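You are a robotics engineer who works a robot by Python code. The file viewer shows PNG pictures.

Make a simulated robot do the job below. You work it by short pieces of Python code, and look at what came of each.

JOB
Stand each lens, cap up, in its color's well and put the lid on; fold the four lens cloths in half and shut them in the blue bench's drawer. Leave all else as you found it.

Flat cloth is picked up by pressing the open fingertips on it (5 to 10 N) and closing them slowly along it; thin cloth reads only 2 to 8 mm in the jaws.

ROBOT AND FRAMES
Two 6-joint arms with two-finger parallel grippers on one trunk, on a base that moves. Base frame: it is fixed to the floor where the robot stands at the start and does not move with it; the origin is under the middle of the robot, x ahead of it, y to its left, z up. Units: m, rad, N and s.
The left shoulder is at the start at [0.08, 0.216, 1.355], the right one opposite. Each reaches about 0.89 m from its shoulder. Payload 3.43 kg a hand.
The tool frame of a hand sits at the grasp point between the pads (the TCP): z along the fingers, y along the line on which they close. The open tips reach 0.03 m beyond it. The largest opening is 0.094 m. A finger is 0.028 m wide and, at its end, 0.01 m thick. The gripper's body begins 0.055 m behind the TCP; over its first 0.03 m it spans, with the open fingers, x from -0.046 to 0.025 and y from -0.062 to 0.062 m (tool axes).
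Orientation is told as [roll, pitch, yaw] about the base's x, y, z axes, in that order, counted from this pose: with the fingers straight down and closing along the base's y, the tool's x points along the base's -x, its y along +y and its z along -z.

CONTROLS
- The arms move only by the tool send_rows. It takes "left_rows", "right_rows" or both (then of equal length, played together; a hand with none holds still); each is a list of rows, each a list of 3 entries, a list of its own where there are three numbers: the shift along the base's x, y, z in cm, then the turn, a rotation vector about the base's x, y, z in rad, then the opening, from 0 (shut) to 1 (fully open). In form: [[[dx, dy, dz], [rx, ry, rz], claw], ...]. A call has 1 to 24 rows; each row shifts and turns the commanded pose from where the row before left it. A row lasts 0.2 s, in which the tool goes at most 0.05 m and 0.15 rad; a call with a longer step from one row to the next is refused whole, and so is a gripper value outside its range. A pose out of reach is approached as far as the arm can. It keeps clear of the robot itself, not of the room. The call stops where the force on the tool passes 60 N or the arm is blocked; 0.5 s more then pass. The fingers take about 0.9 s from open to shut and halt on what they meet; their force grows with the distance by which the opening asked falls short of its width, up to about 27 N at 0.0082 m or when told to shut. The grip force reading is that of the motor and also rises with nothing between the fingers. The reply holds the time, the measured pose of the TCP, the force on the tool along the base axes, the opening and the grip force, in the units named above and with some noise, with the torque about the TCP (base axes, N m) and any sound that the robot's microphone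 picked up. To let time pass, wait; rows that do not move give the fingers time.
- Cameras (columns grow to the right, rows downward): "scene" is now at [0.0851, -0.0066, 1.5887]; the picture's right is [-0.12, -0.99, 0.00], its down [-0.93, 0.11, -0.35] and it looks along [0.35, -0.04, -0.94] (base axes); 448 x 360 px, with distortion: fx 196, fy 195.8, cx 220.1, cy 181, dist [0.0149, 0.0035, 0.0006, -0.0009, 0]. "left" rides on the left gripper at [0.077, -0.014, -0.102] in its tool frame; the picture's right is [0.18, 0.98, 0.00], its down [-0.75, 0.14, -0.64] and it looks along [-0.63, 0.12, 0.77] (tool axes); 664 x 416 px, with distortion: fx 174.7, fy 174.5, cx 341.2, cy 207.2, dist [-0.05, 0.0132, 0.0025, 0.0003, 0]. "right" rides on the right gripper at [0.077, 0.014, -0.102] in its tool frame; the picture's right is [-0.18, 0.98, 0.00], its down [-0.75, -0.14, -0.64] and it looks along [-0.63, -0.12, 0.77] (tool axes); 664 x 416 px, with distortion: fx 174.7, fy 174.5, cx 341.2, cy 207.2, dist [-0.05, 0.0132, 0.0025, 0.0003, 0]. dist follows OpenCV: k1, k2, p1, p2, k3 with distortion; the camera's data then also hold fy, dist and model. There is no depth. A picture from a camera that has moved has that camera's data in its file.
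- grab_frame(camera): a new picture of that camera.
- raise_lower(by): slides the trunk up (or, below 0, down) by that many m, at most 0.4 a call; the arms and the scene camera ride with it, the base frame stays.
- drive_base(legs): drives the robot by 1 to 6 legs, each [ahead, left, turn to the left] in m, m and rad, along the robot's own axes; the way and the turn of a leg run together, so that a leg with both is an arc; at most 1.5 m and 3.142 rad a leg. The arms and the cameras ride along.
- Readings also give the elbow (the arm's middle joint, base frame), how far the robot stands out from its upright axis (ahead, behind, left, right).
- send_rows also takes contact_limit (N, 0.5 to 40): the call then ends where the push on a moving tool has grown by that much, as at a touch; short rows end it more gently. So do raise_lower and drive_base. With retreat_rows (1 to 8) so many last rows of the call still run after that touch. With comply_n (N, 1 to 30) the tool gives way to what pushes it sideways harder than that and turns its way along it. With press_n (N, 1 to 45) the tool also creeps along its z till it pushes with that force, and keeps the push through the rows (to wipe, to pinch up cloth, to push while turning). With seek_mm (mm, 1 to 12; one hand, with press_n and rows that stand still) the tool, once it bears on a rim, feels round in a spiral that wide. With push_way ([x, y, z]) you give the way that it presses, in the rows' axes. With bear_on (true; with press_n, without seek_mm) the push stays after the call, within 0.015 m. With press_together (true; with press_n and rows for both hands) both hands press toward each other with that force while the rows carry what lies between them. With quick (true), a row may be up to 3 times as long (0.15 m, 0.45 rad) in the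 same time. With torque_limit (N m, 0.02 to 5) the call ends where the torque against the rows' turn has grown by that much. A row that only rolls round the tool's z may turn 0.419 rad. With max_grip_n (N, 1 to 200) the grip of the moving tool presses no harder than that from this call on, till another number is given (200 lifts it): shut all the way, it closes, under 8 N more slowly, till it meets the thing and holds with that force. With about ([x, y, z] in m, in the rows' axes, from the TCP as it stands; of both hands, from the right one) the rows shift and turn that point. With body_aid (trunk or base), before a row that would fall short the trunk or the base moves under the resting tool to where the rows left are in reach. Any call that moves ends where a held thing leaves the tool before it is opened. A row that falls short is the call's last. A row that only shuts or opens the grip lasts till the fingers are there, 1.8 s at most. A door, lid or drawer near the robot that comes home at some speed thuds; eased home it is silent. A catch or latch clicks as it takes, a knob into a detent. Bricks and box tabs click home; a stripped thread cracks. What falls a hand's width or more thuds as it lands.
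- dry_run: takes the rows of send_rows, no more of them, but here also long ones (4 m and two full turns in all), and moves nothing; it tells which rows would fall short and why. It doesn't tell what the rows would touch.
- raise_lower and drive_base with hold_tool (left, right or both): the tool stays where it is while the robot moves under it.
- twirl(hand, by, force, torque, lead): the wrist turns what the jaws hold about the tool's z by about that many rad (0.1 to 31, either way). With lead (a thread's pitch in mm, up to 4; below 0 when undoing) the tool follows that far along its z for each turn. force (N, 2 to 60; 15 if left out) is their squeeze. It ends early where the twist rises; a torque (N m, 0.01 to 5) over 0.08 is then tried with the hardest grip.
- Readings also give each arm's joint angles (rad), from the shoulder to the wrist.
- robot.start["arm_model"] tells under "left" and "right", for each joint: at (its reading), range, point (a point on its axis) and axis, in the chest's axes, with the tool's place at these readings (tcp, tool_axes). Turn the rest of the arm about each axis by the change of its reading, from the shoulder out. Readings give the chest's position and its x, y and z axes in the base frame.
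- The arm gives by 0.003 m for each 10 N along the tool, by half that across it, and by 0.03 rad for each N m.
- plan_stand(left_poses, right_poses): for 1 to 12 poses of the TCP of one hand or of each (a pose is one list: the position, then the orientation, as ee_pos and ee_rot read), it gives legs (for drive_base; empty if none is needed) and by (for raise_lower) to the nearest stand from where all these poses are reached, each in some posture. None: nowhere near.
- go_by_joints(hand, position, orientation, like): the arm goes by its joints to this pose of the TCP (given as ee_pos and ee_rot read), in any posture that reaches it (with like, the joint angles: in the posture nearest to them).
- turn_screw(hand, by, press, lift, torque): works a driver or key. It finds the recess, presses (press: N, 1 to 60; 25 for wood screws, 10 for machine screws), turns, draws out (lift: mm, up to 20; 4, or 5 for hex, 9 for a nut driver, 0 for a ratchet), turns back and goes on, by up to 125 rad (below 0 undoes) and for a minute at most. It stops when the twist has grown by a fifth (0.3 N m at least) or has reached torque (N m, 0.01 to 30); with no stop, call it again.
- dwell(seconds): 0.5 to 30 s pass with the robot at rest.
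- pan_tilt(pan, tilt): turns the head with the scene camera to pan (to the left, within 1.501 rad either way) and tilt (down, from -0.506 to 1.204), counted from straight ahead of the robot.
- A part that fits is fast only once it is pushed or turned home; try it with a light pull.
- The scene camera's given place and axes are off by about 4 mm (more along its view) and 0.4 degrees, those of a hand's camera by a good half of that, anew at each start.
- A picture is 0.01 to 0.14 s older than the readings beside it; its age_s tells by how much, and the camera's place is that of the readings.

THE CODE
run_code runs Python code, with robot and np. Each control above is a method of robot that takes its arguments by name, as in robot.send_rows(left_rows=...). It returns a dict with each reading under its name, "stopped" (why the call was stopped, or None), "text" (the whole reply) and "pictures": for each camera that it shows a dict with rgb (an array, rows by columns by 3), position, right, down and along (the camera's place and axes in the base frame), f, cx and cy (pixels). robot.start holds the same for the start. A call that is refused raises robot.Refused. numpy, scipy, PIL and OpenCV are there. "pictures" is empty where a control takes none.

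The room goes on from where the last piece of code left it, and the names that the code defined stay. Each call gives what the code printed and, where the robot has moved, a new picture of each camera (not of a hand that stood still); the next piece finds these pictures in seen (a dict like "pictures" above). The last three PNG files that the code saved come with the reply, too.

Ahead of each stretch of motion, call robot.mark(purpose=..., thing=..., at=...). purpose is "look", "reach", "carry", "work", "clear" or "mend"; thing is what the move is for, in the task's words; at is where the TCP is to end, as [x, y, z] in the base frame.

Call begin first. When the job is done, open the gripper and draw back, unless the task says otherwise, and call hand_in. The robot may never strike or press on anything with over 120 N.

Request:
begin()

```text
The code runs in /workdir/runs/start0.
clock: 0.0
left_ee_pos: [0.5149, 0.1649, 0.9044]
left_ee_rot: [0.0, 0.0, 0.0]
left_ft_force: [0.0, 0.0, 0.0]
left_ft_torque: [0.0, 0.0, 0.0]
left_width: 0.094
left_finger_force: 0.1
left_joint angles: [-0.117, 0.271, 0.0, 1.717, 0.0, -1.986, 0.117]
left_elbow: [0.211, 0.2, 1.015]
right_ee_pos: [0.3414, -0.1884, 0.8483]
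right_ee_rot: [0.0, 0.0, 0.0]
right_ft_force: [0.0, 0.0, 0.0]
right_ft_torque: [0.0, 0.0, 0.0]
right_width: 0.094
right_finger_force: 0.0
right_joint angles: [-0.103, -0.244, 0.0, 2.117, 0.0, -1.874, 0.103]
right_elbow: [0.029, -0.221, 0.994]
trunk travel left (down, up): [-0.686, 0.154]
robot x, y, heading: [-0.0018, -0.0025, -0.001]
stands out: [0.56, 0.33, 0.3, 0.3]
chest position: [0.0002, -0.0, 1.3545]
chest axes: [[1.0, 0.0, -0.0002], [0.0, 1.0, 0.0], [0.0002, 0.0, 1.0]]
head pan, tilt: [-0.12, 1.215]
at 0 s; pictures: scene, right, left
```

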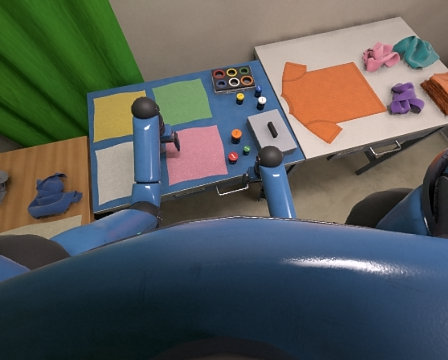

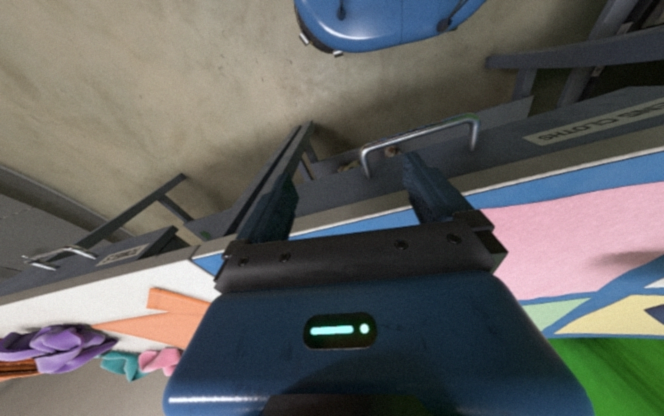

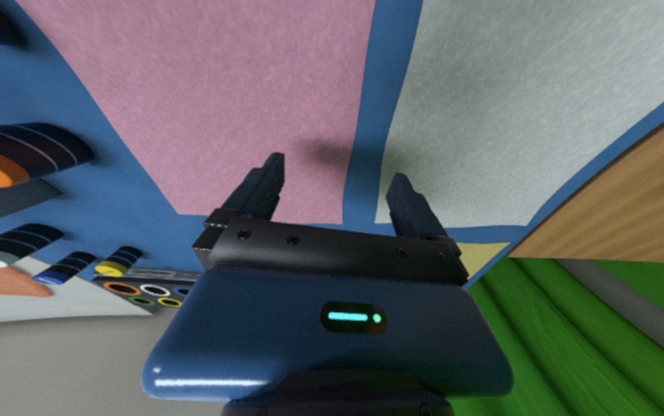

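```python
import cv2, os
from PIL import Image
print(robot.start.keys())
print(robot.start['text'])
for k,p in robot.start['pictures'].items():
    print(k,{a:(b if a!='rgb' else b.shape) for a,b in p.items()})
print(robot.start['arm_model'])
def save(p,name,crop=None,s=3):
    im=p['rgb'] if isinstance(p,dict) else p
    if crop: im=im[crop[1]:crop[3],crop[0]:crop[2]]
    im=cv2.resize(im,None,fx=s,fy=s,interpolation=cv2.INTER_CUBIC)
    Image.fromarray(im).save(name)
save(robot.start['pictures']['scene'],'a.png',(70,40,330,220),5)
print(os.getcwd())
```

```text
dict_keys(['stopped', 'text', 'clock', 'left_ee_pos', 'left_ee_rot', 'left_ft_force', 'left_ft_torque', 'left_width', 'left_finger_force', 'left_joint angles', 'left_elbow', 'right_ee_pos', 'right_ee_rot', 'right_ft_force', 'right_ft_torque', 'right_width', 'right_finger_force', 'right_joint angles', 'right_elbow', 'trunk travel left (down, up)', 'robot x, y, heading', 'stands out', 'chest position', 'chest axes', 'head pan, tilt', 'pictures', 'arm_model'])
clock: 0.0
left_ee_pos: [0.5149, 0.1649, 0.9044]
left_ee_rot: [0.0, 0.0, 0.0]
left_ft_force: [0.0, 0.0, 0.0]
left_ft_torque: [0.0, 0.0, 0.0]
left_width: 0.094
left_finger_force: 0.1
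left_joint angles: [-0.117, 0.271, 0.0, 1.717, 0.0, -1.986, 0.117]
left_elbow: [0.211, 0.2, 1.015]
right_ee_pos: [0.3414, -0.1884, 0.8483]
right_ee_rot: [0.0, 0.0, 0.0]
right_ft_force: [0.0, 0.0, 0.0]
right_ft_torque: [0.0, 0.0, 0.0]
right_width: 0.094
right_finger_force: 0.0
right_joint angles: [-0.103, -0.244, 0.0, 2.117, 0.0, -1.874, 0.103]
right_elbow: [0.029, -0.221, 0.994]
trunk travel left (down, up): [-0.686, 0.154]
robot x, y, heading: [-0.0018, -0.0025, -0.001]
stands out: [0.56, 0.33, 0.3, 0.3]
chest position: [0.0002, -0.0, 1.3545]
chest axes: [[1.0, 0.0, -0.0002], [0.0, 1.0, 0.0], [0.0002, 0.0, 1.0]]
head pan, tilt: [-0.12, 1.215]
scene {'position': array([ 0.0851, -0.0066,  1.5887]), 'right': array([-0.1199, -0.9928,  0.    ]), 'down': array([-0.9308,  0.1124, -0.3477]), 'along': array([ 0.3452, -0.0417, -0.9376]), 'f': 196.0, 'cx': 220.1, 'cy': 181.0, 'fy': 195.8, 'dist': array([ 0.0149,  0.0035,  0.0006, -0.0009,  0.    ]), 'model': 'radial', 'age_s': 0.121, 'rgb': (360, 448, 3)}
right {'position': array([ 0.2655, -0.1741,  0.951 ]), 'right': array([ 1.843e-01,  9.829e-01, -9.000e-04]), 'down': array([ 0.7551, -0.141 ,  0.6403]), 'along': array([ 0.6292, -0.1186, -0.7681]), 'f': 174.7, 'cx': 341.2, 'cy': 207.2, 'fy': 174.5, 'dist': array([-0.05  ,  0.0132,  0.0025,  0.0003,  0.    ]), 'model': 'radial', 'age_s': 0.117, 'rgb': (416, 664, 3)}
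left {'position': array([0.438 , 0.1512, 1.0066]), 'right': array([-1.847e-01,  9.828e-01, -5.000e-04]), 'down': array([0.755 , 0.1421, 0.64  ]), 'along': array([ 0.6292,  0.1179, -0.7683]), 'f': 174.7, 'cx': 341.2, 'cy': 207.2, 'fy': 174.5, 'dist': array([-0.05  ,  0.0132,  0.0025,  0.0003,  0.    ]), 'model': 'radial', 'age_s': 0.103, 'rgb': (416, 664, 3)}
{'left': {'at': [-0.11606, 0.27, 0.0, 1.71688, 0.0, -1.98706, 0.11676], 'range': [[-1.8675, 1.8675], [-1.15192, 2.16421], [0.0, 0.0], [0.03491, 2.56563], [-2.86234, 2.86234], [-2.00713, 2.00713], [-3.00197, 3.00197]], 'point': [[0.0798, 0.2156, 0.1021], [0.0798, 0.2156, 0.0002], [0.1086, 0.2123, -0.1046], [0.2113, 0.2003, -0.3392], [0.3185, 0.1878, -0.332], [0.5146, 0.1649, -0.2446], [0.5146, 0.1649, -0.3146]], 'axis': [[-0.0002, 0.0, 1.0], [-0.1158, -0.9933, 0.0], [0.0, 0.0, 0.0], [-0.1158, -0.9933, 0.0], [-0.9085, 0.1059, -0.4043], [-0.1158, -0.9933, 0.0], [0.0, 0.0, 1.0]], 'slides': [False, False, False, False, False, False, False], 'tcp': [0.5146, 0.165, -0.4496], 'tool_axes': [[-1.0, -0.0007, 0.0], [-0.0007, 1.0, 0.0], [0.0, 0.0, -1.0]]}, 'right': {'at': [-0.1035, -0.24347, 0.0, 2.11761, 0.0007, -1.87396, 0.10385], 'range': [[-1.8675, 1.8675], [-1.15192, 2.16421], [0.0, 0.0], [0.03491, 2.56563], [-2.86234, 2.86234], [-2.00713, 2.00713], [-3.00197, 3.00197]], 'point': [[0.0798, -0.2156, 0.1021], [0.0798, -0.2156, 0.0002], [0.0537, -0.2183, -0.1053], [0.0286, -0.2209, -0.3605], [0.1361, -0.2098, -0.3654], [0.341, -0.1885, -0.3009], [0.3411, -0.1884, -0.3709]], 'axis': [[0.0002, 0.0, -1.0], [0.1033, -0.9946, 0.0], [0.0, 0.0, 0.0], [0.1033, -0.9946, 0.0], [0.9492, 0.0986, 0.2988], [0.1035, -0.9946, -0.0006], [0.0002, 0.0007, -1.0]], 'slides': [False, False, False, False, False, False, False], 'tcp': [0.3411, -0.1883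, -0.5059], 'tool_axes': [[-1.0, 0.0001, -0.0002], [0.0001, 1.0, 0.0007], [0.0002, 0.0007, -1.0]]}}
/workdir/runs/start0
at 0 s; pictures: a.png
```

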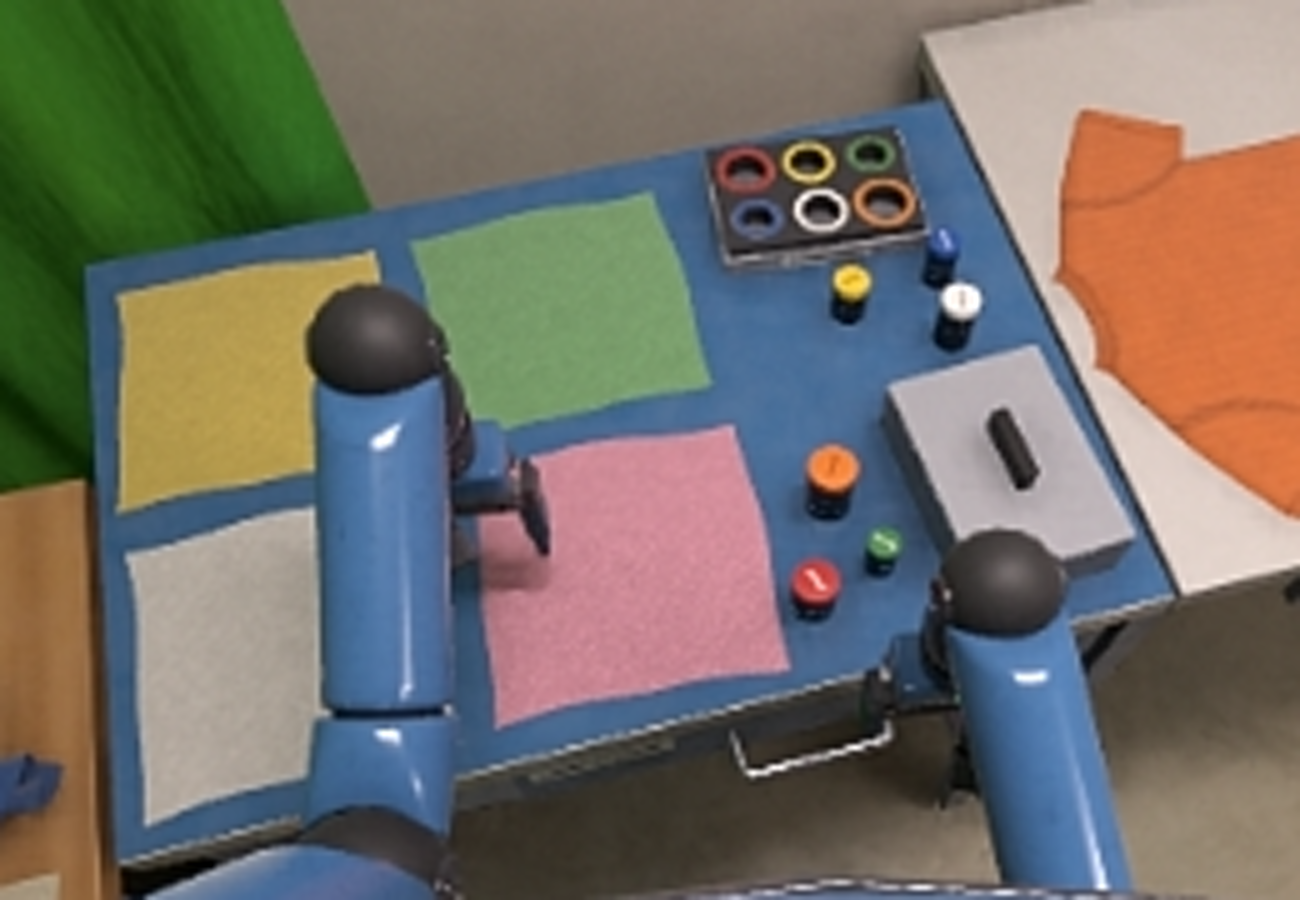

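```python
from scipy.spatial.transform import Rotation as Rot
def avg(cam,n=6):
    ims=[];p=None
    for i in range(n):
        r=robot.grab_frame(camera=cam); p=dict(r['pictures'][cam]); ims.append(p['rgb'].astype(np.float32))
    p['rgb']=np.clip(np.mean(ims,0),0,255).astype(np.uint8)
    return p
def KD(p): return np.array([[p['f'],0,p['cx']],[0,p['fy'],p['cy']],[0,0,1.]]),np.array(p['dist'],float)
def RC(p):
    R=np.array([p['right'],p['down'],p['along']],float)
    u,s,v=np.linalg.svd(R); return u@v
def ray(p,u,v):
    K,D=KD(p)
    x=cv2.undistortPointsIter(np.array([[[u,v]]],float),K,D,None,None,(3,100,1e-9))[0,0]
    d=RC(p).T@np.array([x[0],x[1],1.]); return np.array(p['position'],float),d/np.linalg.norm(d)
def onz(p,u,v,z):
    o,d=ray(p,u,v); return o+d*(z-o[2])/d[2]
def proj(p,X):
    X=np.atleast_2d(np.array(X,float)); K,D=KD(p)
    c=(X-p['position'])@RC(p).T
    uv,_=cv2.projectPoints(c,np.zeros(3),np.zeros(3),K,D); return uv[:,0]
def tri(*obs):
    A=np.zeros((3,3));b=np.zeros(3);rs=[]
    for p,u,v in obs:
        o,d=ray(p,u,v);M=np.eye(3)-np.outer(d,d);A+=M;b+=M@o;rs.append((o,M))
    X=np.linalg.solve(A,b); return X,[float(np.linalg.norm(M@(X-o))) for o,M in rs]
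def ortho(p,z,xr,yr,res=0.001,name=None,grid=0.05):
    xs=np.arange(xr[1],xr[0],-res);ys=np.arange(yr[1],yr[0],-res)
    Y,X=np.meshgrid(ys,xs);P=np.stack([X,Y,np.full_like(X,z)],-1).reshape(-1,3)
    c=(P-p['position'])@RC(p).T
    x=c[:,0]/c[:,2];y=c[:,1]/c[:,2];r2=x*x+y*y;k1,k2,p1,p2,k3=p['dist']
    g=1+k1*r2+k2*r2*r2
    u=p['f']*(x*g+2*p1*x*y+p2*(r2+2*x*x))+p['cx'];v=p['fy']*(y*g+p1*(r2+2*y*y)+2*p2*x*y)+p['cy']
    u[c[:,2]<=0.01]=-10
    im=cv2.remap(p['rgb'],u.reshape(X.shape).astype(np.float32),v.reshape(X.shape).astype(np.float32),cv2.INTER_CUBIC)
    raw=im.copy()
    if name:
        if grid:
            ov=im.copy()
            for gx in np.arange(np.ceil(xr[0]/grid)*grid,xr[1],grid):
                r=int(round((xr[1]-gx)/res));cv2.line(ov,(0,r),(im.shape[1],r),(255,255,255),1)
            for gy in np.arange(np.ceil(yr[0]/grid)*grid,yr[1],grid):
                cc=int(round((yr[1]-gy)/res));cv2.line(ov,(cc,0),(cc,im.shape[0]),(255,255,255),1)
            im=cv2.addWeighted(im,0.7,ov,0.3,0)
            for gx in np.arange(np.ceil(xr[0]/grid)*grid,xr[1],grid):
                r=int(round((xr[1]-gx)/res));cv2.putText(im,'%.2f'%gx,(0,r),0,0.4,(255,255,0),1)
            for gy in np.arange(np.ceil(yr[0]/grid)*grid,yr[1],grid):
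                cc=int(round((yr[1]-gy)/res));cv2.putText(im,'%.2f'%gy,(cc-12,10),0,0.35,(255,255,0),1)
        Image.fromarray(im).save(name)
    return raw
np.set_printoptions(precision=4,suppress=True)
S0=avg('scene',10);L0=avg('left',5);R0=avg('right',5)
save(S0,'a.png',(195,50,315,200),8)
save(L0,'b.png',None,2.3)
save(R0,'c.png',None,2.3)
```

```text
at 0 s; pictures: a.png, b.png, c.png
```

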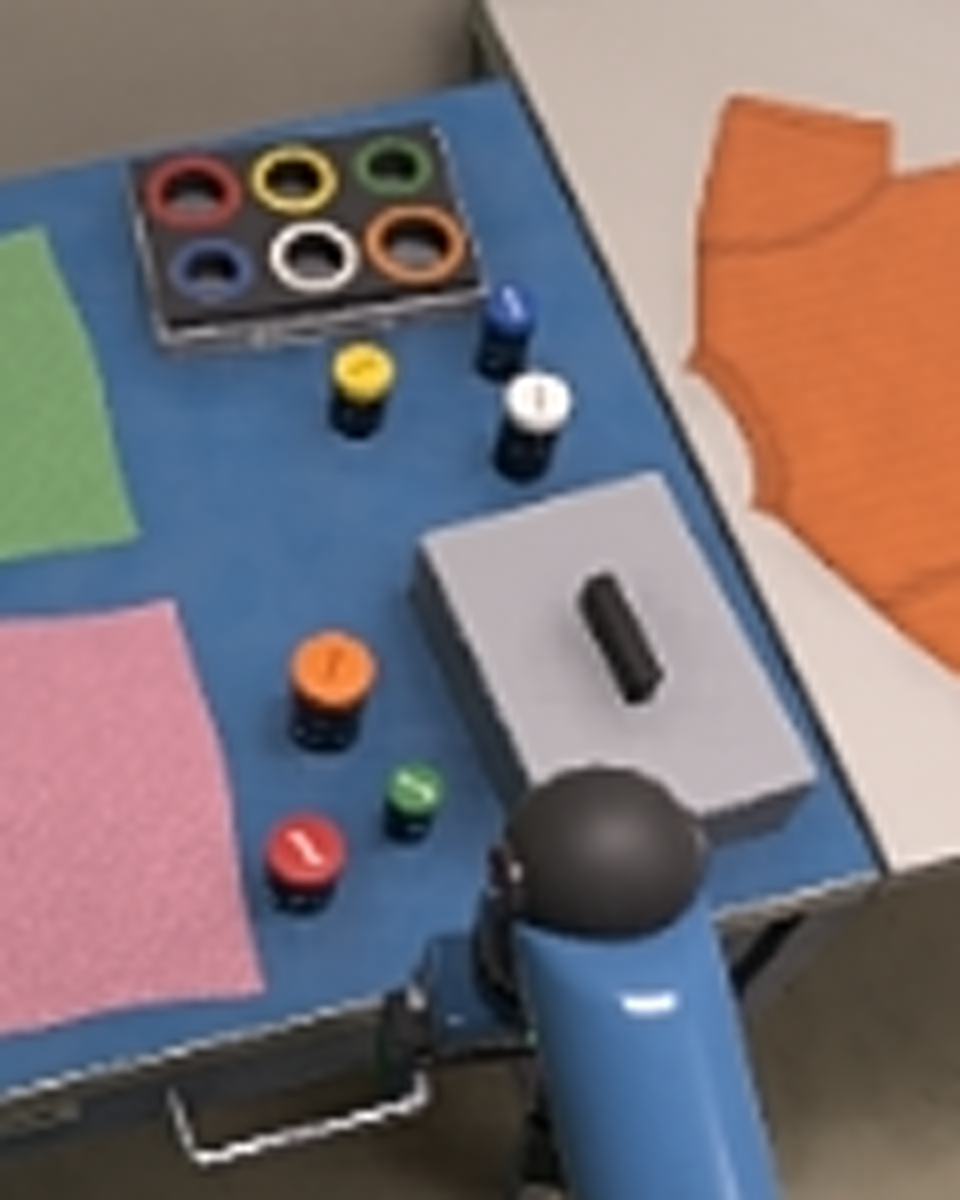

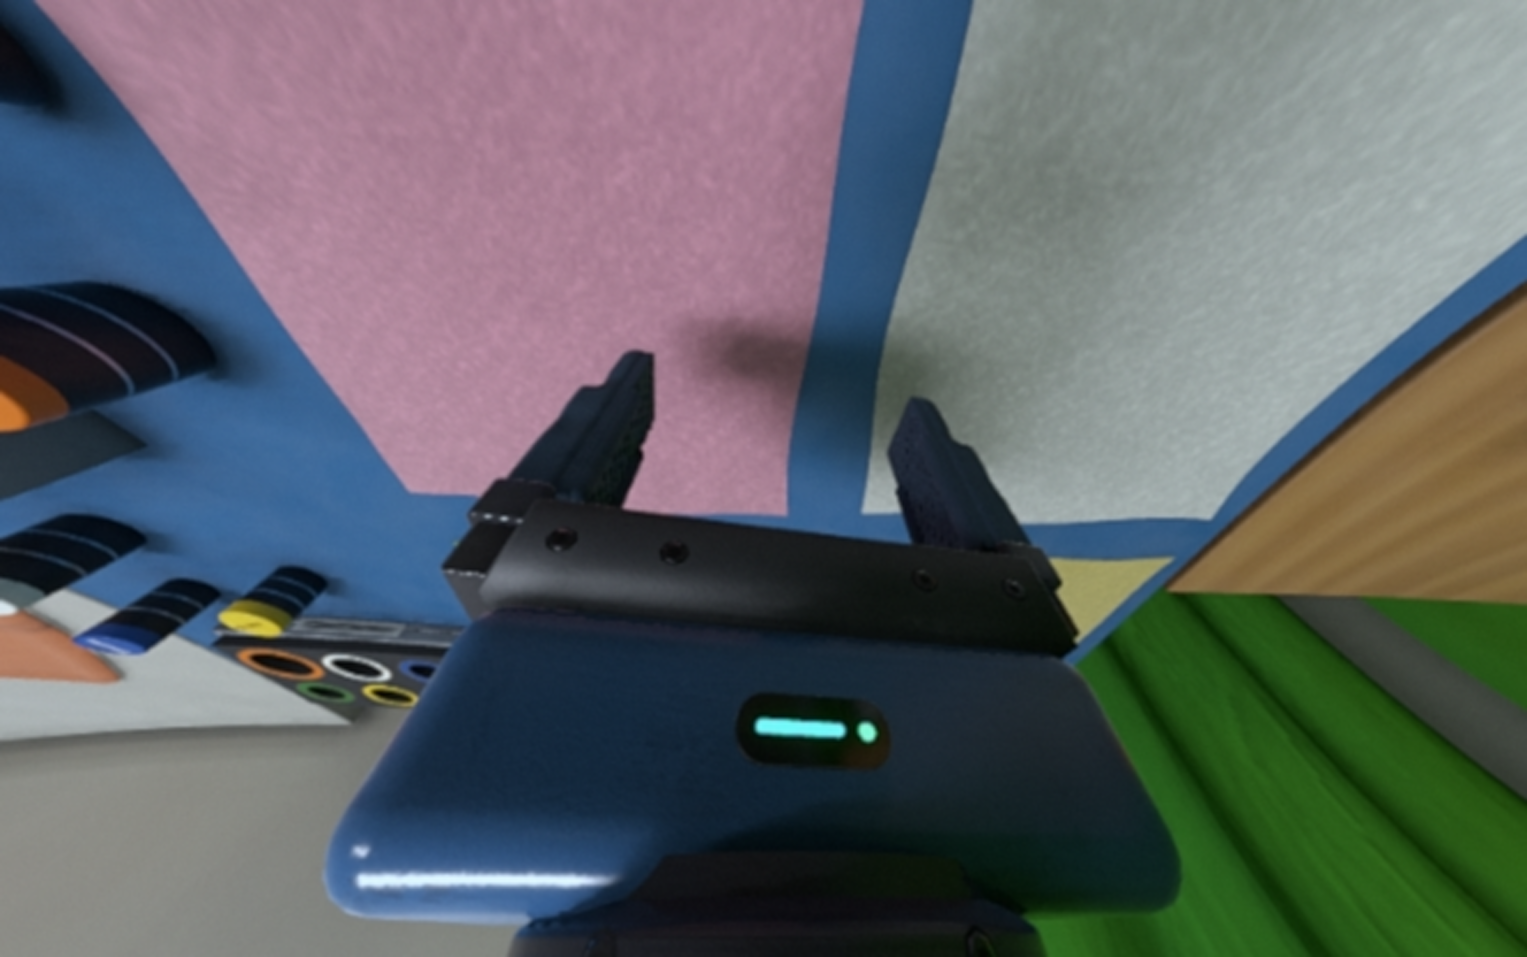

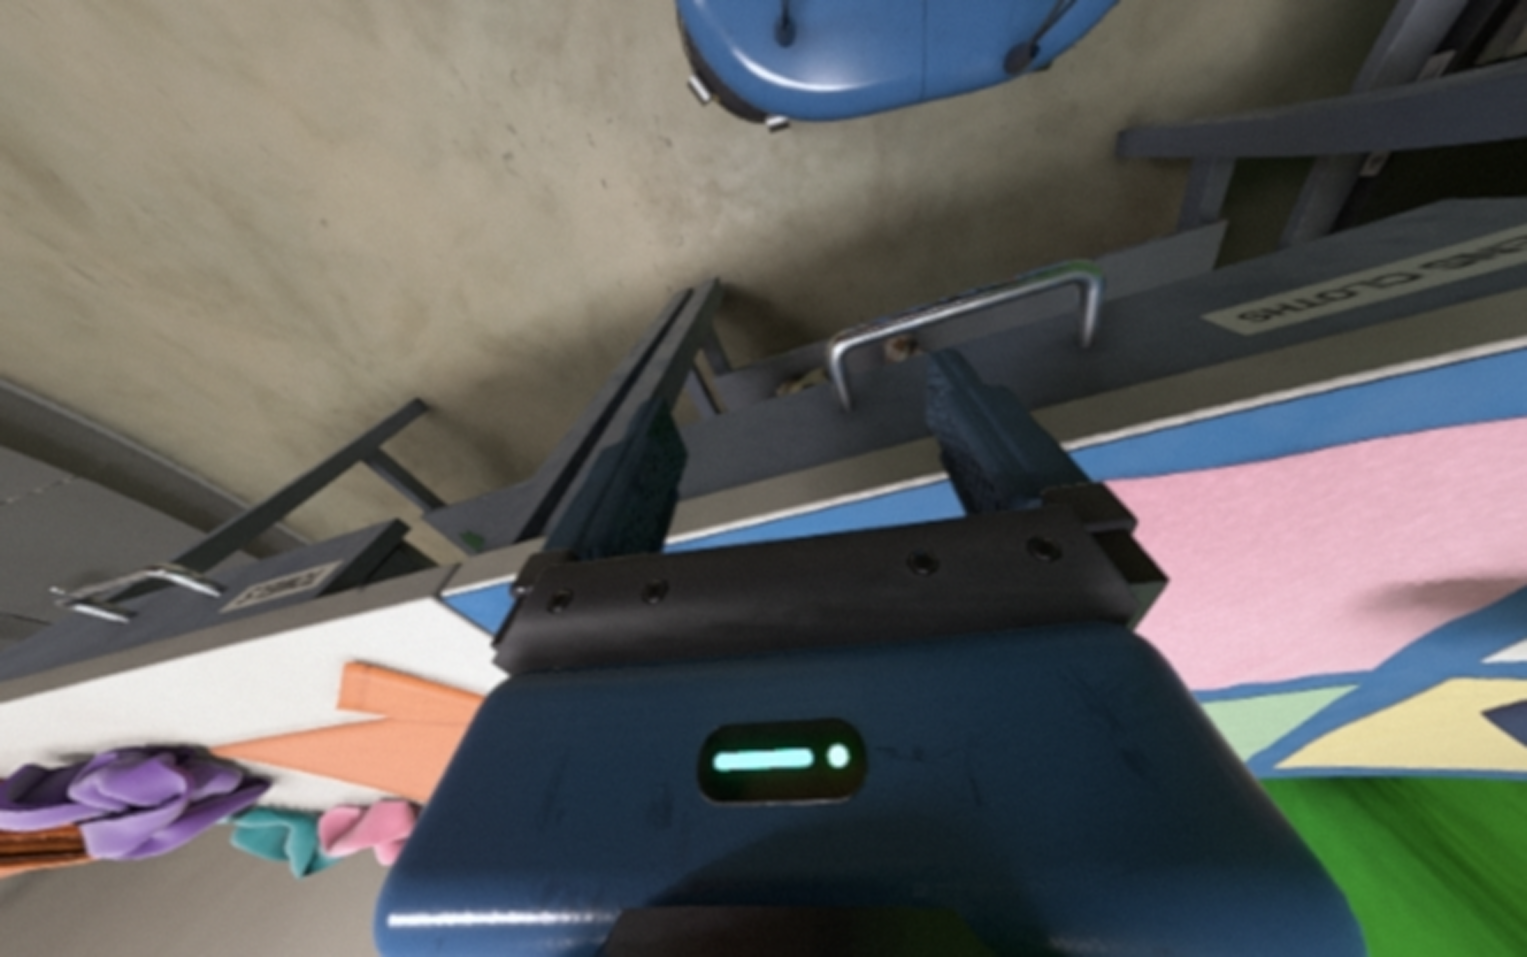

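```python
def px(U,V,s,c=(0,0)): return ((U+.5)/s-.5+c[0],(V+.5)/s-.5+c[1])
s8=lambda U,V:(S0,*px(U,V,8,(195,50)))
s5=lambda U,V:(S0,*px(U,V,5,(70,40)))
l=lambda U,V:(L0,*px(U,V,2.3)); r_=lambda U,V:(R0,*px(U,V,2.3))
print('pink FR',tri(s8(175,600),l(408,491)))
print('white FL',tri(s5(125,552),l(1212,519)))
print('yellow NL',tri(s5(118,514),l(1175,558)))
print('table NR',tri(s8(886,873),r_(438,598)))
print('orange well',tri(s8(415,243),l(279,664)))
print('white well',tri(s8(313,257),l(357,667)))
print('green well',tri(s8(392,166),l(326,692)))
print('yellow well',tri(s8(293,178),l(390,696)))
print('yellow cap',tri(s8(363,368),l(250,624)))
print('blue cap',tri(s8(510,303),l(112,646)))
print('handle R',tri(s8(424,1097),r_(836,350)))
print('handle L',tri(s8(203,1160),r_(1094,272)))
print('handle R root',tri(s8(415,1045),r_(848,408)))
print('handle L root',tri(s8(174,1093),r_(1086,346)))
print('lid corner bottom',tri(s8(408,592),l(147,445)))
```

```text
pink FR (array([ 0.6484, -0.058 ,  0.82  ]), [0.0013997060297588234, 0.0013997060297586358])
white FL (array([0.5832, 0.4967, 0.8092]), [0.0026600544730312763, 0.00266005447303138])
yellow NL (array([0.6278, 0.5092, 0.8062]), [0.0009883613018628911, 0.0009883613018628436])
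table NR (array([ 0.4308, -0.4241,  0.8146]), [0.0018344516240390064, 0.001834451624038953])
orange well (array([ 0.8704, -0.2346,  0.8483]), [0.002561068362342391, 0.0025610683623423455])
white well (array([ 0.869 , -0.1708,  0.8463]), [0.0026025607091511075, 0.0026025607091512163])
green well (array([ 0.9371, -0.2313,  0.8466]), [0.002599806498919063, 0.0025998064989190507])
yellow well (array([ 0.9329, -0.1679,  0.8476]), [0.0032604091166021083, 0.0032604091166021135])
yellow cap (array([ 0.7671, -0.1841,  0.8604]), [0.0016457509118044716, 0.001645750911804268])
blue cap (array([ 0.7982, -0.2766,  0.8671]), [0.0019173076620513751, 0.0019173076620513018])
handle R (array([ 0.3517, -0.1637,  0.7487]), [0.0006099609636701198, 0.000609960963670052])
handle L (array([ 0.3337, -0.0358,  0.7432]), [0.0016112172380036514, 0.00161121723800364])
handle R root (array([ 0.3789, -0.1615,  0.7622]), [0.00020017405276433363, 0.00020017405276436486])
handle L root (array([ 0.3768, -0.0244,  0.7362]), [0.0009466616572989755, 0.0009466616572990073])
lid corner bottom (array([ 0.6365, -0.1939,  0.8203]), [0.002148278643653231, 0.002148278643653096])
at 0 s; pictures: none, as the robot has not moved
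```

```python
ortho(S0,0.815,(0.25,1.05),(-0.55,0.65),0.001,'a.png')
ortho(L0,0.815,(0.25,1.05),(-0.55,0.65),0.001,'b.png')
ortho(R0,0.815,(0.25,1.05),(-0.55,0.65),0.001,'c.png');
```

```text
at 0 s; pictures: a.png, b.png, c.png
```

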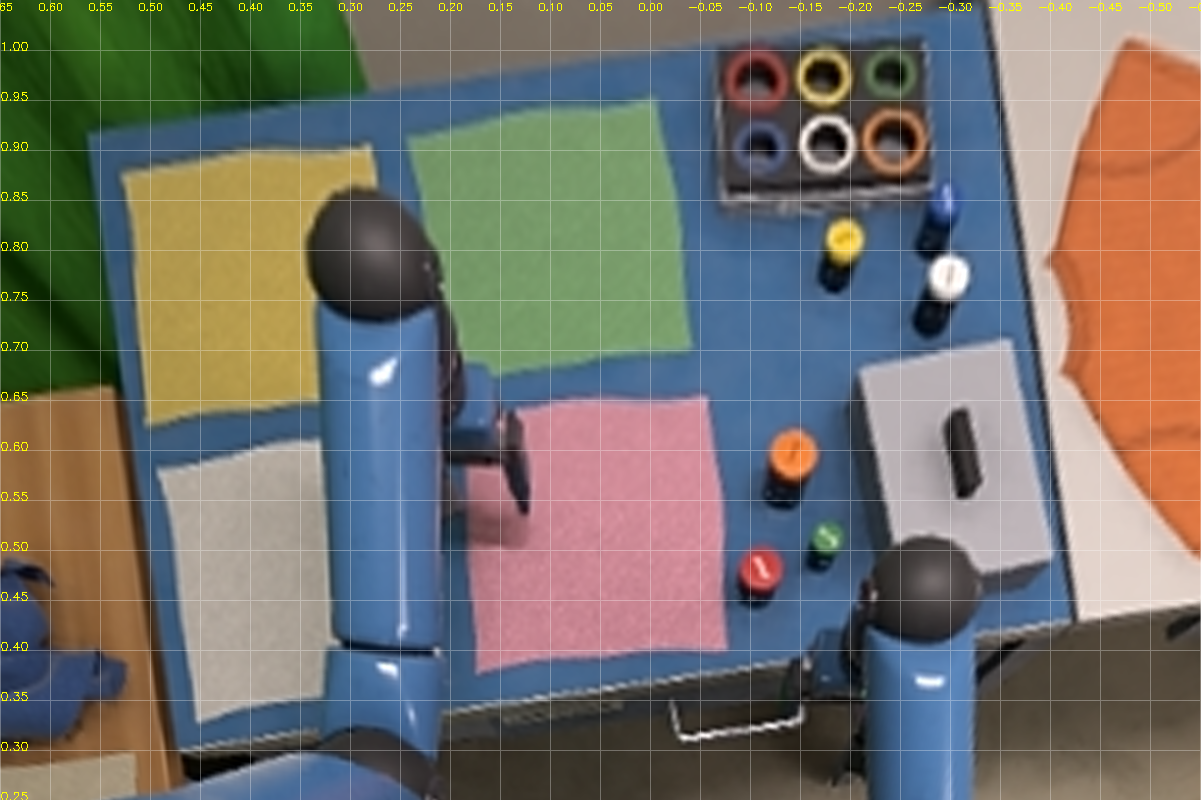

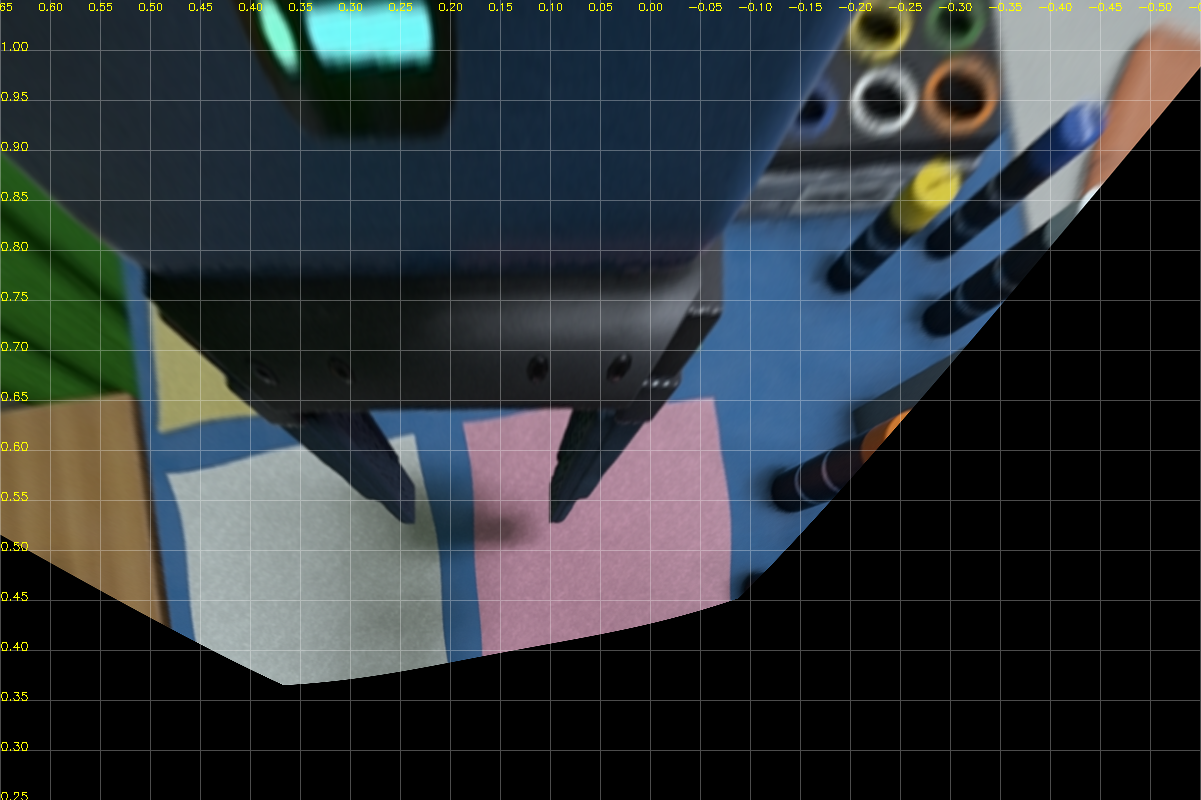

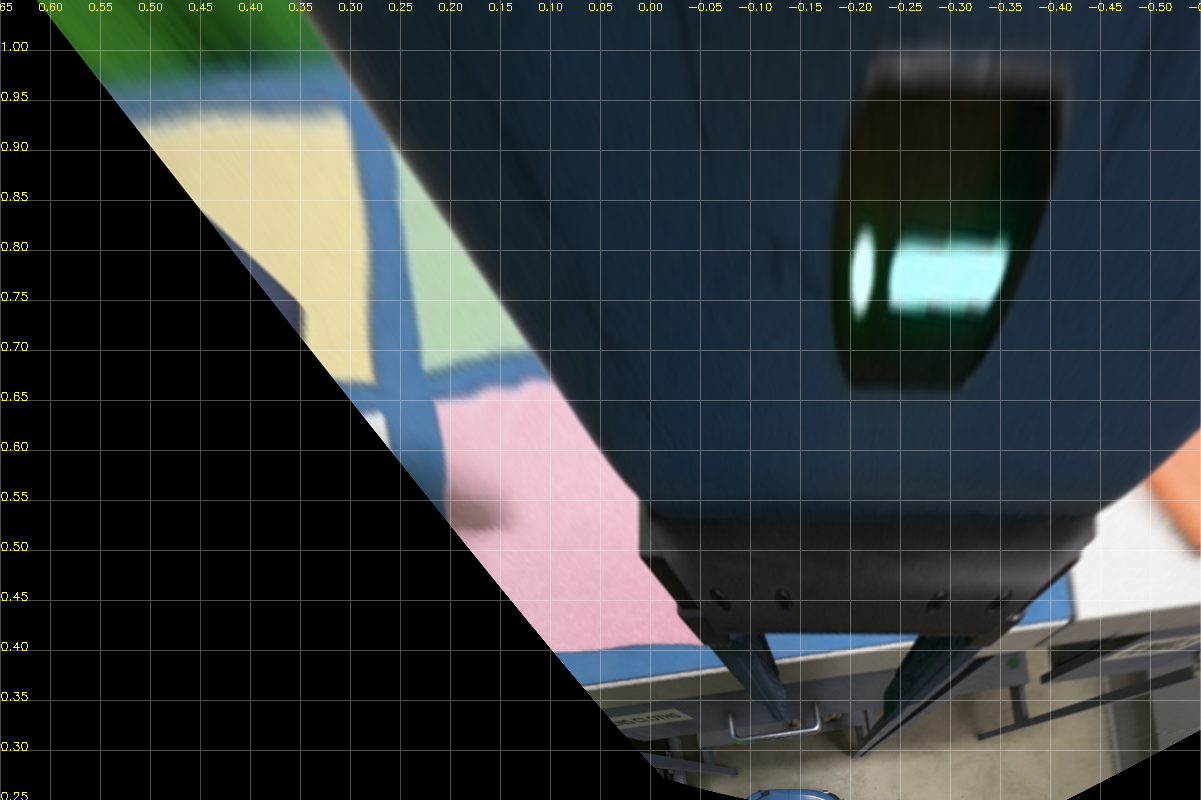

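```python
def show(r): print(r['text'] if 'text' in r else r)
for pitch in (0,-0.3,-0.5):
    poses=[[0.937,-0.231,0.87,0,pitch,0.14],[0.93,-0.1,0.93,0,pitch,0.14],[0.46,-0.105,0.85,0,pitch,0.14],[0.9,-0.17,0.98,0,pitch,0.14]]
    try: r=robot.plan_stand(right_poses=poses); print(pitch,r)
    except Exception as e: print(e)
rows=[[[-2,1.5,-0.5],[0,0,0],1]]*14
try: print(robot.dry_run(right_rows=rows))
except Exception as e: print(e)
```

```text
0 {'stopped': None, 'text': 'legs: None\nby: None', 'legs': None, 'by': None, 'pictures': {}}
-0.3 {'stopped': None, 'text': 'legs: [[0.15, -0.15, 0.0], [0.0, 0.0, 1.047]]\nby: 0.0', 'legs': [[0.15, -0.15, 0.0], [0.0, 0.0, 1.047]], 'by': 0.0, 'pictures': {}}
-0.5 {'stopped': None, 'text': 'legs: [[0.15, -0.15, 0.0], [0.0, 0.0, 0.524]]\nby: -0.1', 'legs': [[0.15, -0.15, 0.0], [0.0, 0.0, 0.524]], 'by': -0.1, 'pictures': {}}
{'stopped': None, 'text': "right hand would fall short: row 8, 9, 10, 11, 12, 13, 14 (row 8: the arm would meet the robot's body; short by 0.022 m and 0.0 rad; no clear posture reaches the last pose from here; it does with the base -0.141 m ahead and 0.141 to the left; with body_aid the robot looks for a place from which the rows are in reach)", 'right hand would fall short': "row 8, 9, 10, 11, 12, 13, 14 (row 8: the arm would meet the robot's body; short by 0.022 m and 0.0 rad; no clear posture reaches the last pose from here; it does with the base -0.141 m ahead and 0.141 to the left; with body_aid the robot looks for a place from which the rows are in reach)", 'pictures': {}}
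at 0 s; pictures: scene
```

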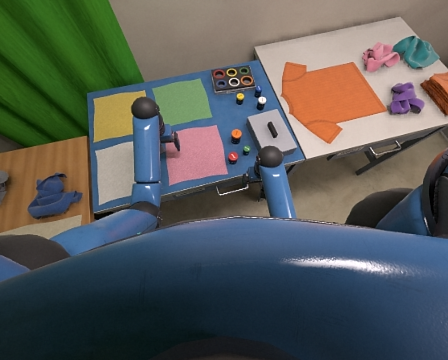

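```python
for x,y in ((0.75,-0.2),(0.8,-0.2),(0.85,-0.2),(0.88,-0.2),(0.91,-0.2),(0.937,-0.23),(0.96,-0.2)):
  for pitch in (0,-0.3):
    r=robot.plan_stand(right_poses=[[x,y,0.87,0,pitch,0.14]]); print(x,y,pitch,r['legs'],r['by'])
for x,y in ((0.8,0.3),(0.85,0.3),(0.88,0.3),(0.92,0.3),(0.95,0.3)):
    r=robot.plan_stand(left_poses=[[x,y,0.85,0,0,0.14]]); print('L',x,y,r['legs'],r['by'])
```

```text
0.75 -0.2 0 [[0.15, 0.0, 0.0], [0.0, 0.0, 0.262]] 0.0
0.75 -0.2 -0.3 [[0.15, 0.0, 0.0]] 0.0
0.8 -0.2 0 [[0.15, -0.075, 0.0], [0.0, 0.0, 0.524]] 0.0
0.8 -0.2 -0.3 [[0.15, 0.0, 0.0]] -0.1
0.85 -0.2 0 [[0.15, -0.15, 0.0], [0.0, 0.0, 0.524]] -0.1
0.85 -0.2 -0.3 [[0.15, 0.0, 0.0], [0.0, 0.0, 0.262]] -0.1
0.88 -0.2 0 [[0.15, -0.075, 0.0], [0.0, 0.0, 0.524]] -0.1
0.88 -0.2 -0.3 [[0.15, 0.0, 0.0], [0.0, 0.0, 0.262]] -0.2
0.91 -0.2 0 [[0.15, -0.15, 0.0], [0.0, 0.0, 1.047]] -0.1
0.91 -0.2 -0.3 [[0.15, 0.0, 0.0], [0.0, 0.0, 0.524]] -0.2
0.937 -0.23 0 [[0.15, -0.15, 0.0], [0.0, 0.0, 1.047]] -0.1
0.937 -0.23 -0.3 [[0.15, -0.075, 0.0], [0.0, 0.0, 0.524]] -0.2
0.96 -0.2 0 [[0.15, -0.15, 0.0], [0.0, 0.0, 1.047]] -0.1
0.96 -0.2 -0.3 [[0.15, -0.075, 0.0], [0.0, 0.0, 1.047]] -0.2
L 0.8 0.3 [[0.15, 0.075, 0.0], [0.0, 0.0, -0.262]] -0.1
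L 0.85 0.3 [[0.15, 0.15, 0.0], [0.0, 0.0, -0.524]] -0.1
L 0.88 0.3 [[0.15, 0.15, 0.0], [0.0, 0.0, -1.047]] -0.1
L 0.92 0.3 [[0.15, 0.15, 0.0], [0.0, 0.0, -1.047]] -0.1
L 0.95 0.3 [[0.15, 0.075, 0.0], [0.0, 0.0, -0.524]] -0.2
at 0 s; pictures: scene
```

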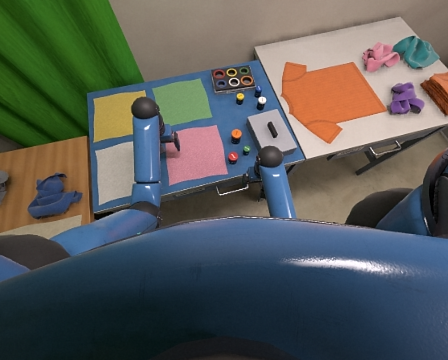

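```python
for P in ([-1.2,0,0.9],[1.05,-0.2,0.9],[0.0,-1.3,0.9],[1.0,-0.8,0.9]):
    r=robot.plan_stand(right_poses=[P+[0,0,0.14]]); print(P,r['legs'],r['by'])
# trunk outline: bring right hand to y=0 (or other), then back along -x in 1 cm steps
for z in (0.85,0.75,0.65):
  for y in (0.0,-0.1,-0.15):
    rows=[[[ (0.30-0.3414)*100,(y+0.1884)*100,(z-0.8483)*100],[0,0,0],0]]+[[[-1,0,0],[0,0,0],0]]*23
    t=robot.dry_run(right_rows=rows)['text']; print(z,y,t[:60],t[t.find('('):t.find('(')+70])
```

```text
[-1.2, 0, 0.9] [[-0.6, 0.3, 0.0], [0.0, 0.0, -1.047]] 0.0
[1.05, -0.2, 0.9] None None
[0.0, -1.3, 0.9] [[-0.075, -0.6, 0.0]] 0.0
[1.0, -0.8, 0.9] [[0.3, -0.825, 0.0], [0.0, 0.0, 1.571]] 0.0
0.85 0.0 right hand would fall short: row 12, 13, 14, 15, 16, 17, 18, (row 12: the arm would meet the robot's body; short by 0.009 m and 0.0
0.85 -0.1 right hand would fall short: row 12, 13, 14, 15, 16, 17, 18, (row 12: the arm would meet the robot's body; short by 0.009 m and 0.0
0.85 -0.15 right hand would fall short: row 20, 21, 22, 23, 24 (row 20: (row 20: the arm would meet the robot's body; short by 0.01 m and 0.0 
0.75 0.0 right hand would fall short: row 12, 13, 14, 15, 16, 17, 18, (row 12: the arm would meet the robot's body; short by 0.009 m and 0.0
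0.75 -0.1 right hand would fall short: row 12, 13, 14, 15, 16, 17, 18, (row 12: the arm would meet the robot's body; short by 0.009 m and 0.0
0.75 -0.15 right hand would fall short: row 20, 21, 22, 23, 24 (row 20: (row 20: the arm would meet the robot's body; short by 0.01 m and 0.0 
0.65 0.0 right hand would fall short: row 12, 13, 14, 15, 16, 17, 18, (row 12: the arm would meet the robot's body; short by 0.009 m and 0.0
0.65 -0.1 right hand would fall short: row 12, 13, 14, 15, 16, 17, 18, (row 12: the arm would meet the robot's body; short by 0.009 m and 0.0
0.65 -0.15 right hand would fall short: row 20, 21, 22, 23, 24 (row 20: (row 20: the arm would meet the robot's body; short by 0.01 m and 0.0
at 0 s; pictures: scene
```

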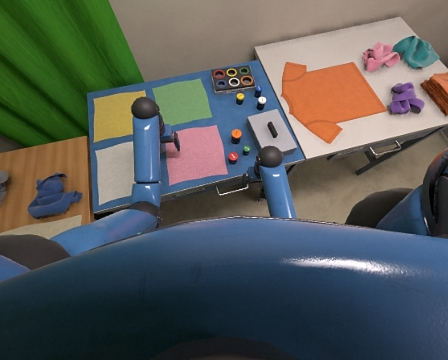

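```python
for nm,(U,V) in dict(legR=(718,280),legR2=(688,290),legL=(1120,132),legL2=(1118,158)).items():
    print(nm,onz(*r_(U,V),0.0))
for z in (0.1,0.15,0.2,0.3):
    print(z,'shelf',onz(*r_(717,374),z),onz(*r_(1226,222),z))
for z in (0.1,0.2,0.3):
    print(z,'base',[onz(*r_(U,V),z)[:2] for U,V in ((680,10),(700,85),(778,122),(850,120),(1045,68),(1115,5))])
save(R0,'a.png',(280,0,664,220),4)
AM=robot.start['arm_model']
def fk(side,q,chest=np.array([0,0,1.3545]),Rc=np.eye(3),allp=False):
    m=AM[side];R=np.eye(3);t=np.zeros(3);pts=[]
    for i in range(7):
        a=np.array(m['axis'][i]);p=np.array(m['point'][i]);pts.append(chest+Rc@(R@p+t))
        if np.linalg.norm(a)<.5: continue
        Ri=Rot.from_rotvec(a/np.linalg.norm(a)*(q[i]-m['at'][i])).as_matrix()
        t=R@(p-Ri@p)+t;R=R@Ri
    P=chest+Rc@(R@np.array(m['tcp'])+t);T=Rc@R@np.array(m['tool_axes']).T
    return (P,T,pts) if allp else (P,T)
print(fk('right',robot.start['right_joint angles'],allp=True))
```

```text
legR [ 0.4581 -0.3627  0.    ]
legR2 [ 0.4655 -0.4349  0.    ]
legL [0.3385 0.4387 0.    ]
legL2 [0.3786 0.4478 0.    ]
0.1 shelf [ 0.6319 -0.4024  0.1   ] [0.5014 0.6127 0.1   ]
0.15 shelf [ 0.6104 -0.389   0.15  ] [0.4876 0.5665 0.15  ]
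0.2 shelf [ 0.5889 -0.3756  0.2   ] [0.4737 0.5203 0.2   ]
0.3 shelf [ 0.5458 -0.3488  0.3   ] [0.446  0.4278 0.3   ]
0.1 base [array([ 0.0727, -0.2929]), array([ 0.1543, -0.2894]), array([ 0.2214, -0.179 ]), array([ 0.24 , -0.064]), array([0.2304, 0.2354]), array([0.1828, 0.3179])]
0.2 base [array([ 0.0954, -0.279 ]), array([ 0.1674, -0.2759]), array([ 0.2266, -0.1784]), array([ 0.243 , -0.0769]), array([0.2345, 0.1873]), array([0.1925, 0.2601])]
0.3 base [array([ 0.118, -0.265]), array([ 0.1804, -0.2623]), array([ 0.2318, -0.1778]), array([ 0.246 , -0.0899]), array([0.2386, 0.1392]), array([0.2022, 0.2023])]
(array([ 0.3408, -0.1886,  0.8483]), array([[-1.    , -0.    , -0.0009],
       [-0.    ,  1.    , -0.0001],
       [ 0.0009, -0.0001, -1.    ]]), [array([ 0.0798, -0.2156,  1.4566]), array([ 0.0798, -0.2156,  1.3547]), array([ 0.0536, -0.2183,  1.2492]), array([ 0.0284, -0.2209,  0.994 ]), array([ 0.1359, -0.2098,  0.989 ]), array([ 0.3409, -0.1886,  1.0533]), array([ 0.3409, -0.1886,  0.9833])])
at 0 s; pictures: a.png
```

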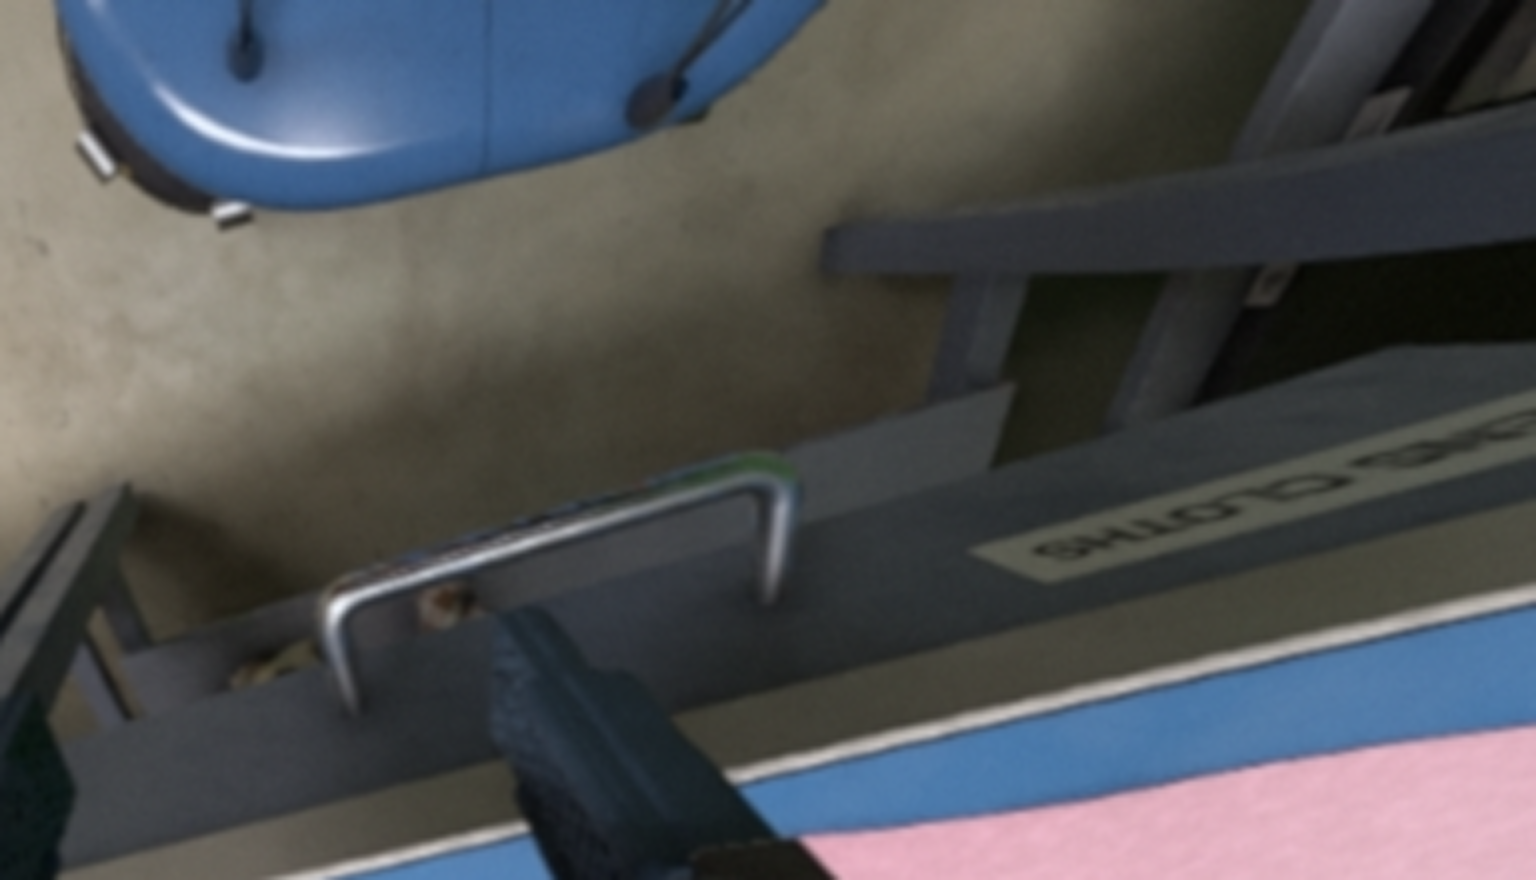

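```python
TH=0.144
def Rz(a): return Rot.from_rotvec([0,0,a]).as_matrix()
def B(u,v,z=0): return Rz(TH)@np.array([u,v,z],float)
def UV(P): return Rz(-TH)@np.array(P,float)
def Rrpy(rpy): return Rot.from_euler('xyz',rpy).as_matrix()
st=robot.start
def test_from(stand,side,poses,dz=0):
    # stand=(x,y,heading); poses list of (P,rpy) in world; test as if robot stood there
    P0=np.array(st[side+'_ee_pos']);Rp=Rrpy(st[side+'_ee_rot']);rows=[]
    cx,cy,ch=cur
    for P,rpy in poses:
        Pr=Rz(ch)@Rz(-stand[2])@(np.array(P)-[stand[0],stand[1],dz])+[cx,cy,0];Rr=Rz(ch-stand[2])@Rrpy(rpy)
        rows.append([list((Pr-P0)*100),list(Rot.from_matrix(Rr@Rp.T).as_rotvec()),0.6]);P0=Pr;Rp=Rr
    return robot.dry_run(**{side+'_rows':rows})['text']
cur=(0,0,0)
for (u,v,dh,tilt) in ((0.17,-0.05,0.15,0.25),(0.17,-0.07,0.0,0.3),(0.17,-0.05,0.25,0.2),(0.16,-0.03,0.2,0.25)):
    s=B(u,v);stand=(s[0],s[1],TH+dh);o=[0,-tilt,0.1]
    poses=[([0.46,-0.105,0.94],o),([0.46,-0.105,0.87],o),([0.46,-0.105,0.94],o),([0.93,-0.10,0.93],o),([0.93,-0.10,0.87],o),([0.937,-0.231,0.93],o),([0.937,-0.231,0.87],o),([0.49,-0.172,0.94],o),([0.49,-0.172,0.86],o),([0.55,-0.29,0.97],[0,-tilt,0.25])]
    print(u,v,dh,tilt,test_from(stand,'right',poses))
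def onu(p,U,V,u):
    o,d=ray(p,U,V);o=UV(o);d=UV(d);return o+d*(u-o[0])/d[0]
for nm,a in dict(botleft=(1440,198),bot=(1000,305),botR=(690,422),top=(1200,378),rootL=(1086,346),rootR=(848,408)).items():
    print(nm,[onu(*r_(*a),u) for u in (0.362,0.372)])
```

```text
0.17 -0.05 0.15 0.25 right hand would fall short: row 1, 3, 8, 10 (row 1: joint 3 at its end (1 is at the shoulder); short by 0.015 m and 0.035 rad; no clear posture reaches the last pose from here; it does with the base 0.0 m ahead and 0.1 to the left and the trunk moved by 0.15; it does with the tool turned by [-0.506, 0.017, -0.122] rad about the base axes; with body_aid the robot looks for a place from which the rows are in reach)
0.17 -0.07 0.0 0.3 every row is in reach
0.17 -0.05 0.25 0.2 right hand would fall short: row 1, 3, 4, 8, 9, 10 (row 1: joint 3 at its end (1 is at the shoulder); short by 0.024 m and 0.052 rad; no clear posture reaches the last pose from here; it does with the base 0.0 m ahead and 0.1 to the left and the trunk moved by 0.15; with body_aid the robot looks for a place from which the rows are in reach)
0.16 -0.03 0.2 0.25 right hand would fall short: row 1, 3, 8, 9, 10 (row 1: joint 3 at its end (1 is at the shoulder); short by 0.02 m and 0.052 rad; no clear posture reaches the last pose from here; it does with the base 0.0 m ahead and 0.1 to the left and the trunk moved by 0.15; with body_aid the robot looks for a place from which the rows are in reach)
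botleft [array([0.362 , 0.0996, 0.7046]), array([0.372 , 0.1246, 0.6848])]
bot [array([ 0.362 , -0.0978,  0.6686]), array([ 0.372 , -0.0888,  0.6458])]
botR [array([ 0.362 , -0.3263,  0.7023]), array([ 0.372 , -0.3356,  0.6823])]
top [array([ 0.362 , -0.0679,  0.7987]), array([ 0.372 , -0.0565,  0.7865])]
rootL [array([ 0.362 , -0.0867,  0.7498]), array([ 0.372 , -0.0768,  0.7336])]
rootR [array([ 0.362 , -0.2144,  0.745 ]), array([ 0.372 , -0.2147,  0.7285])]
at 0 s; pictures: scene
```

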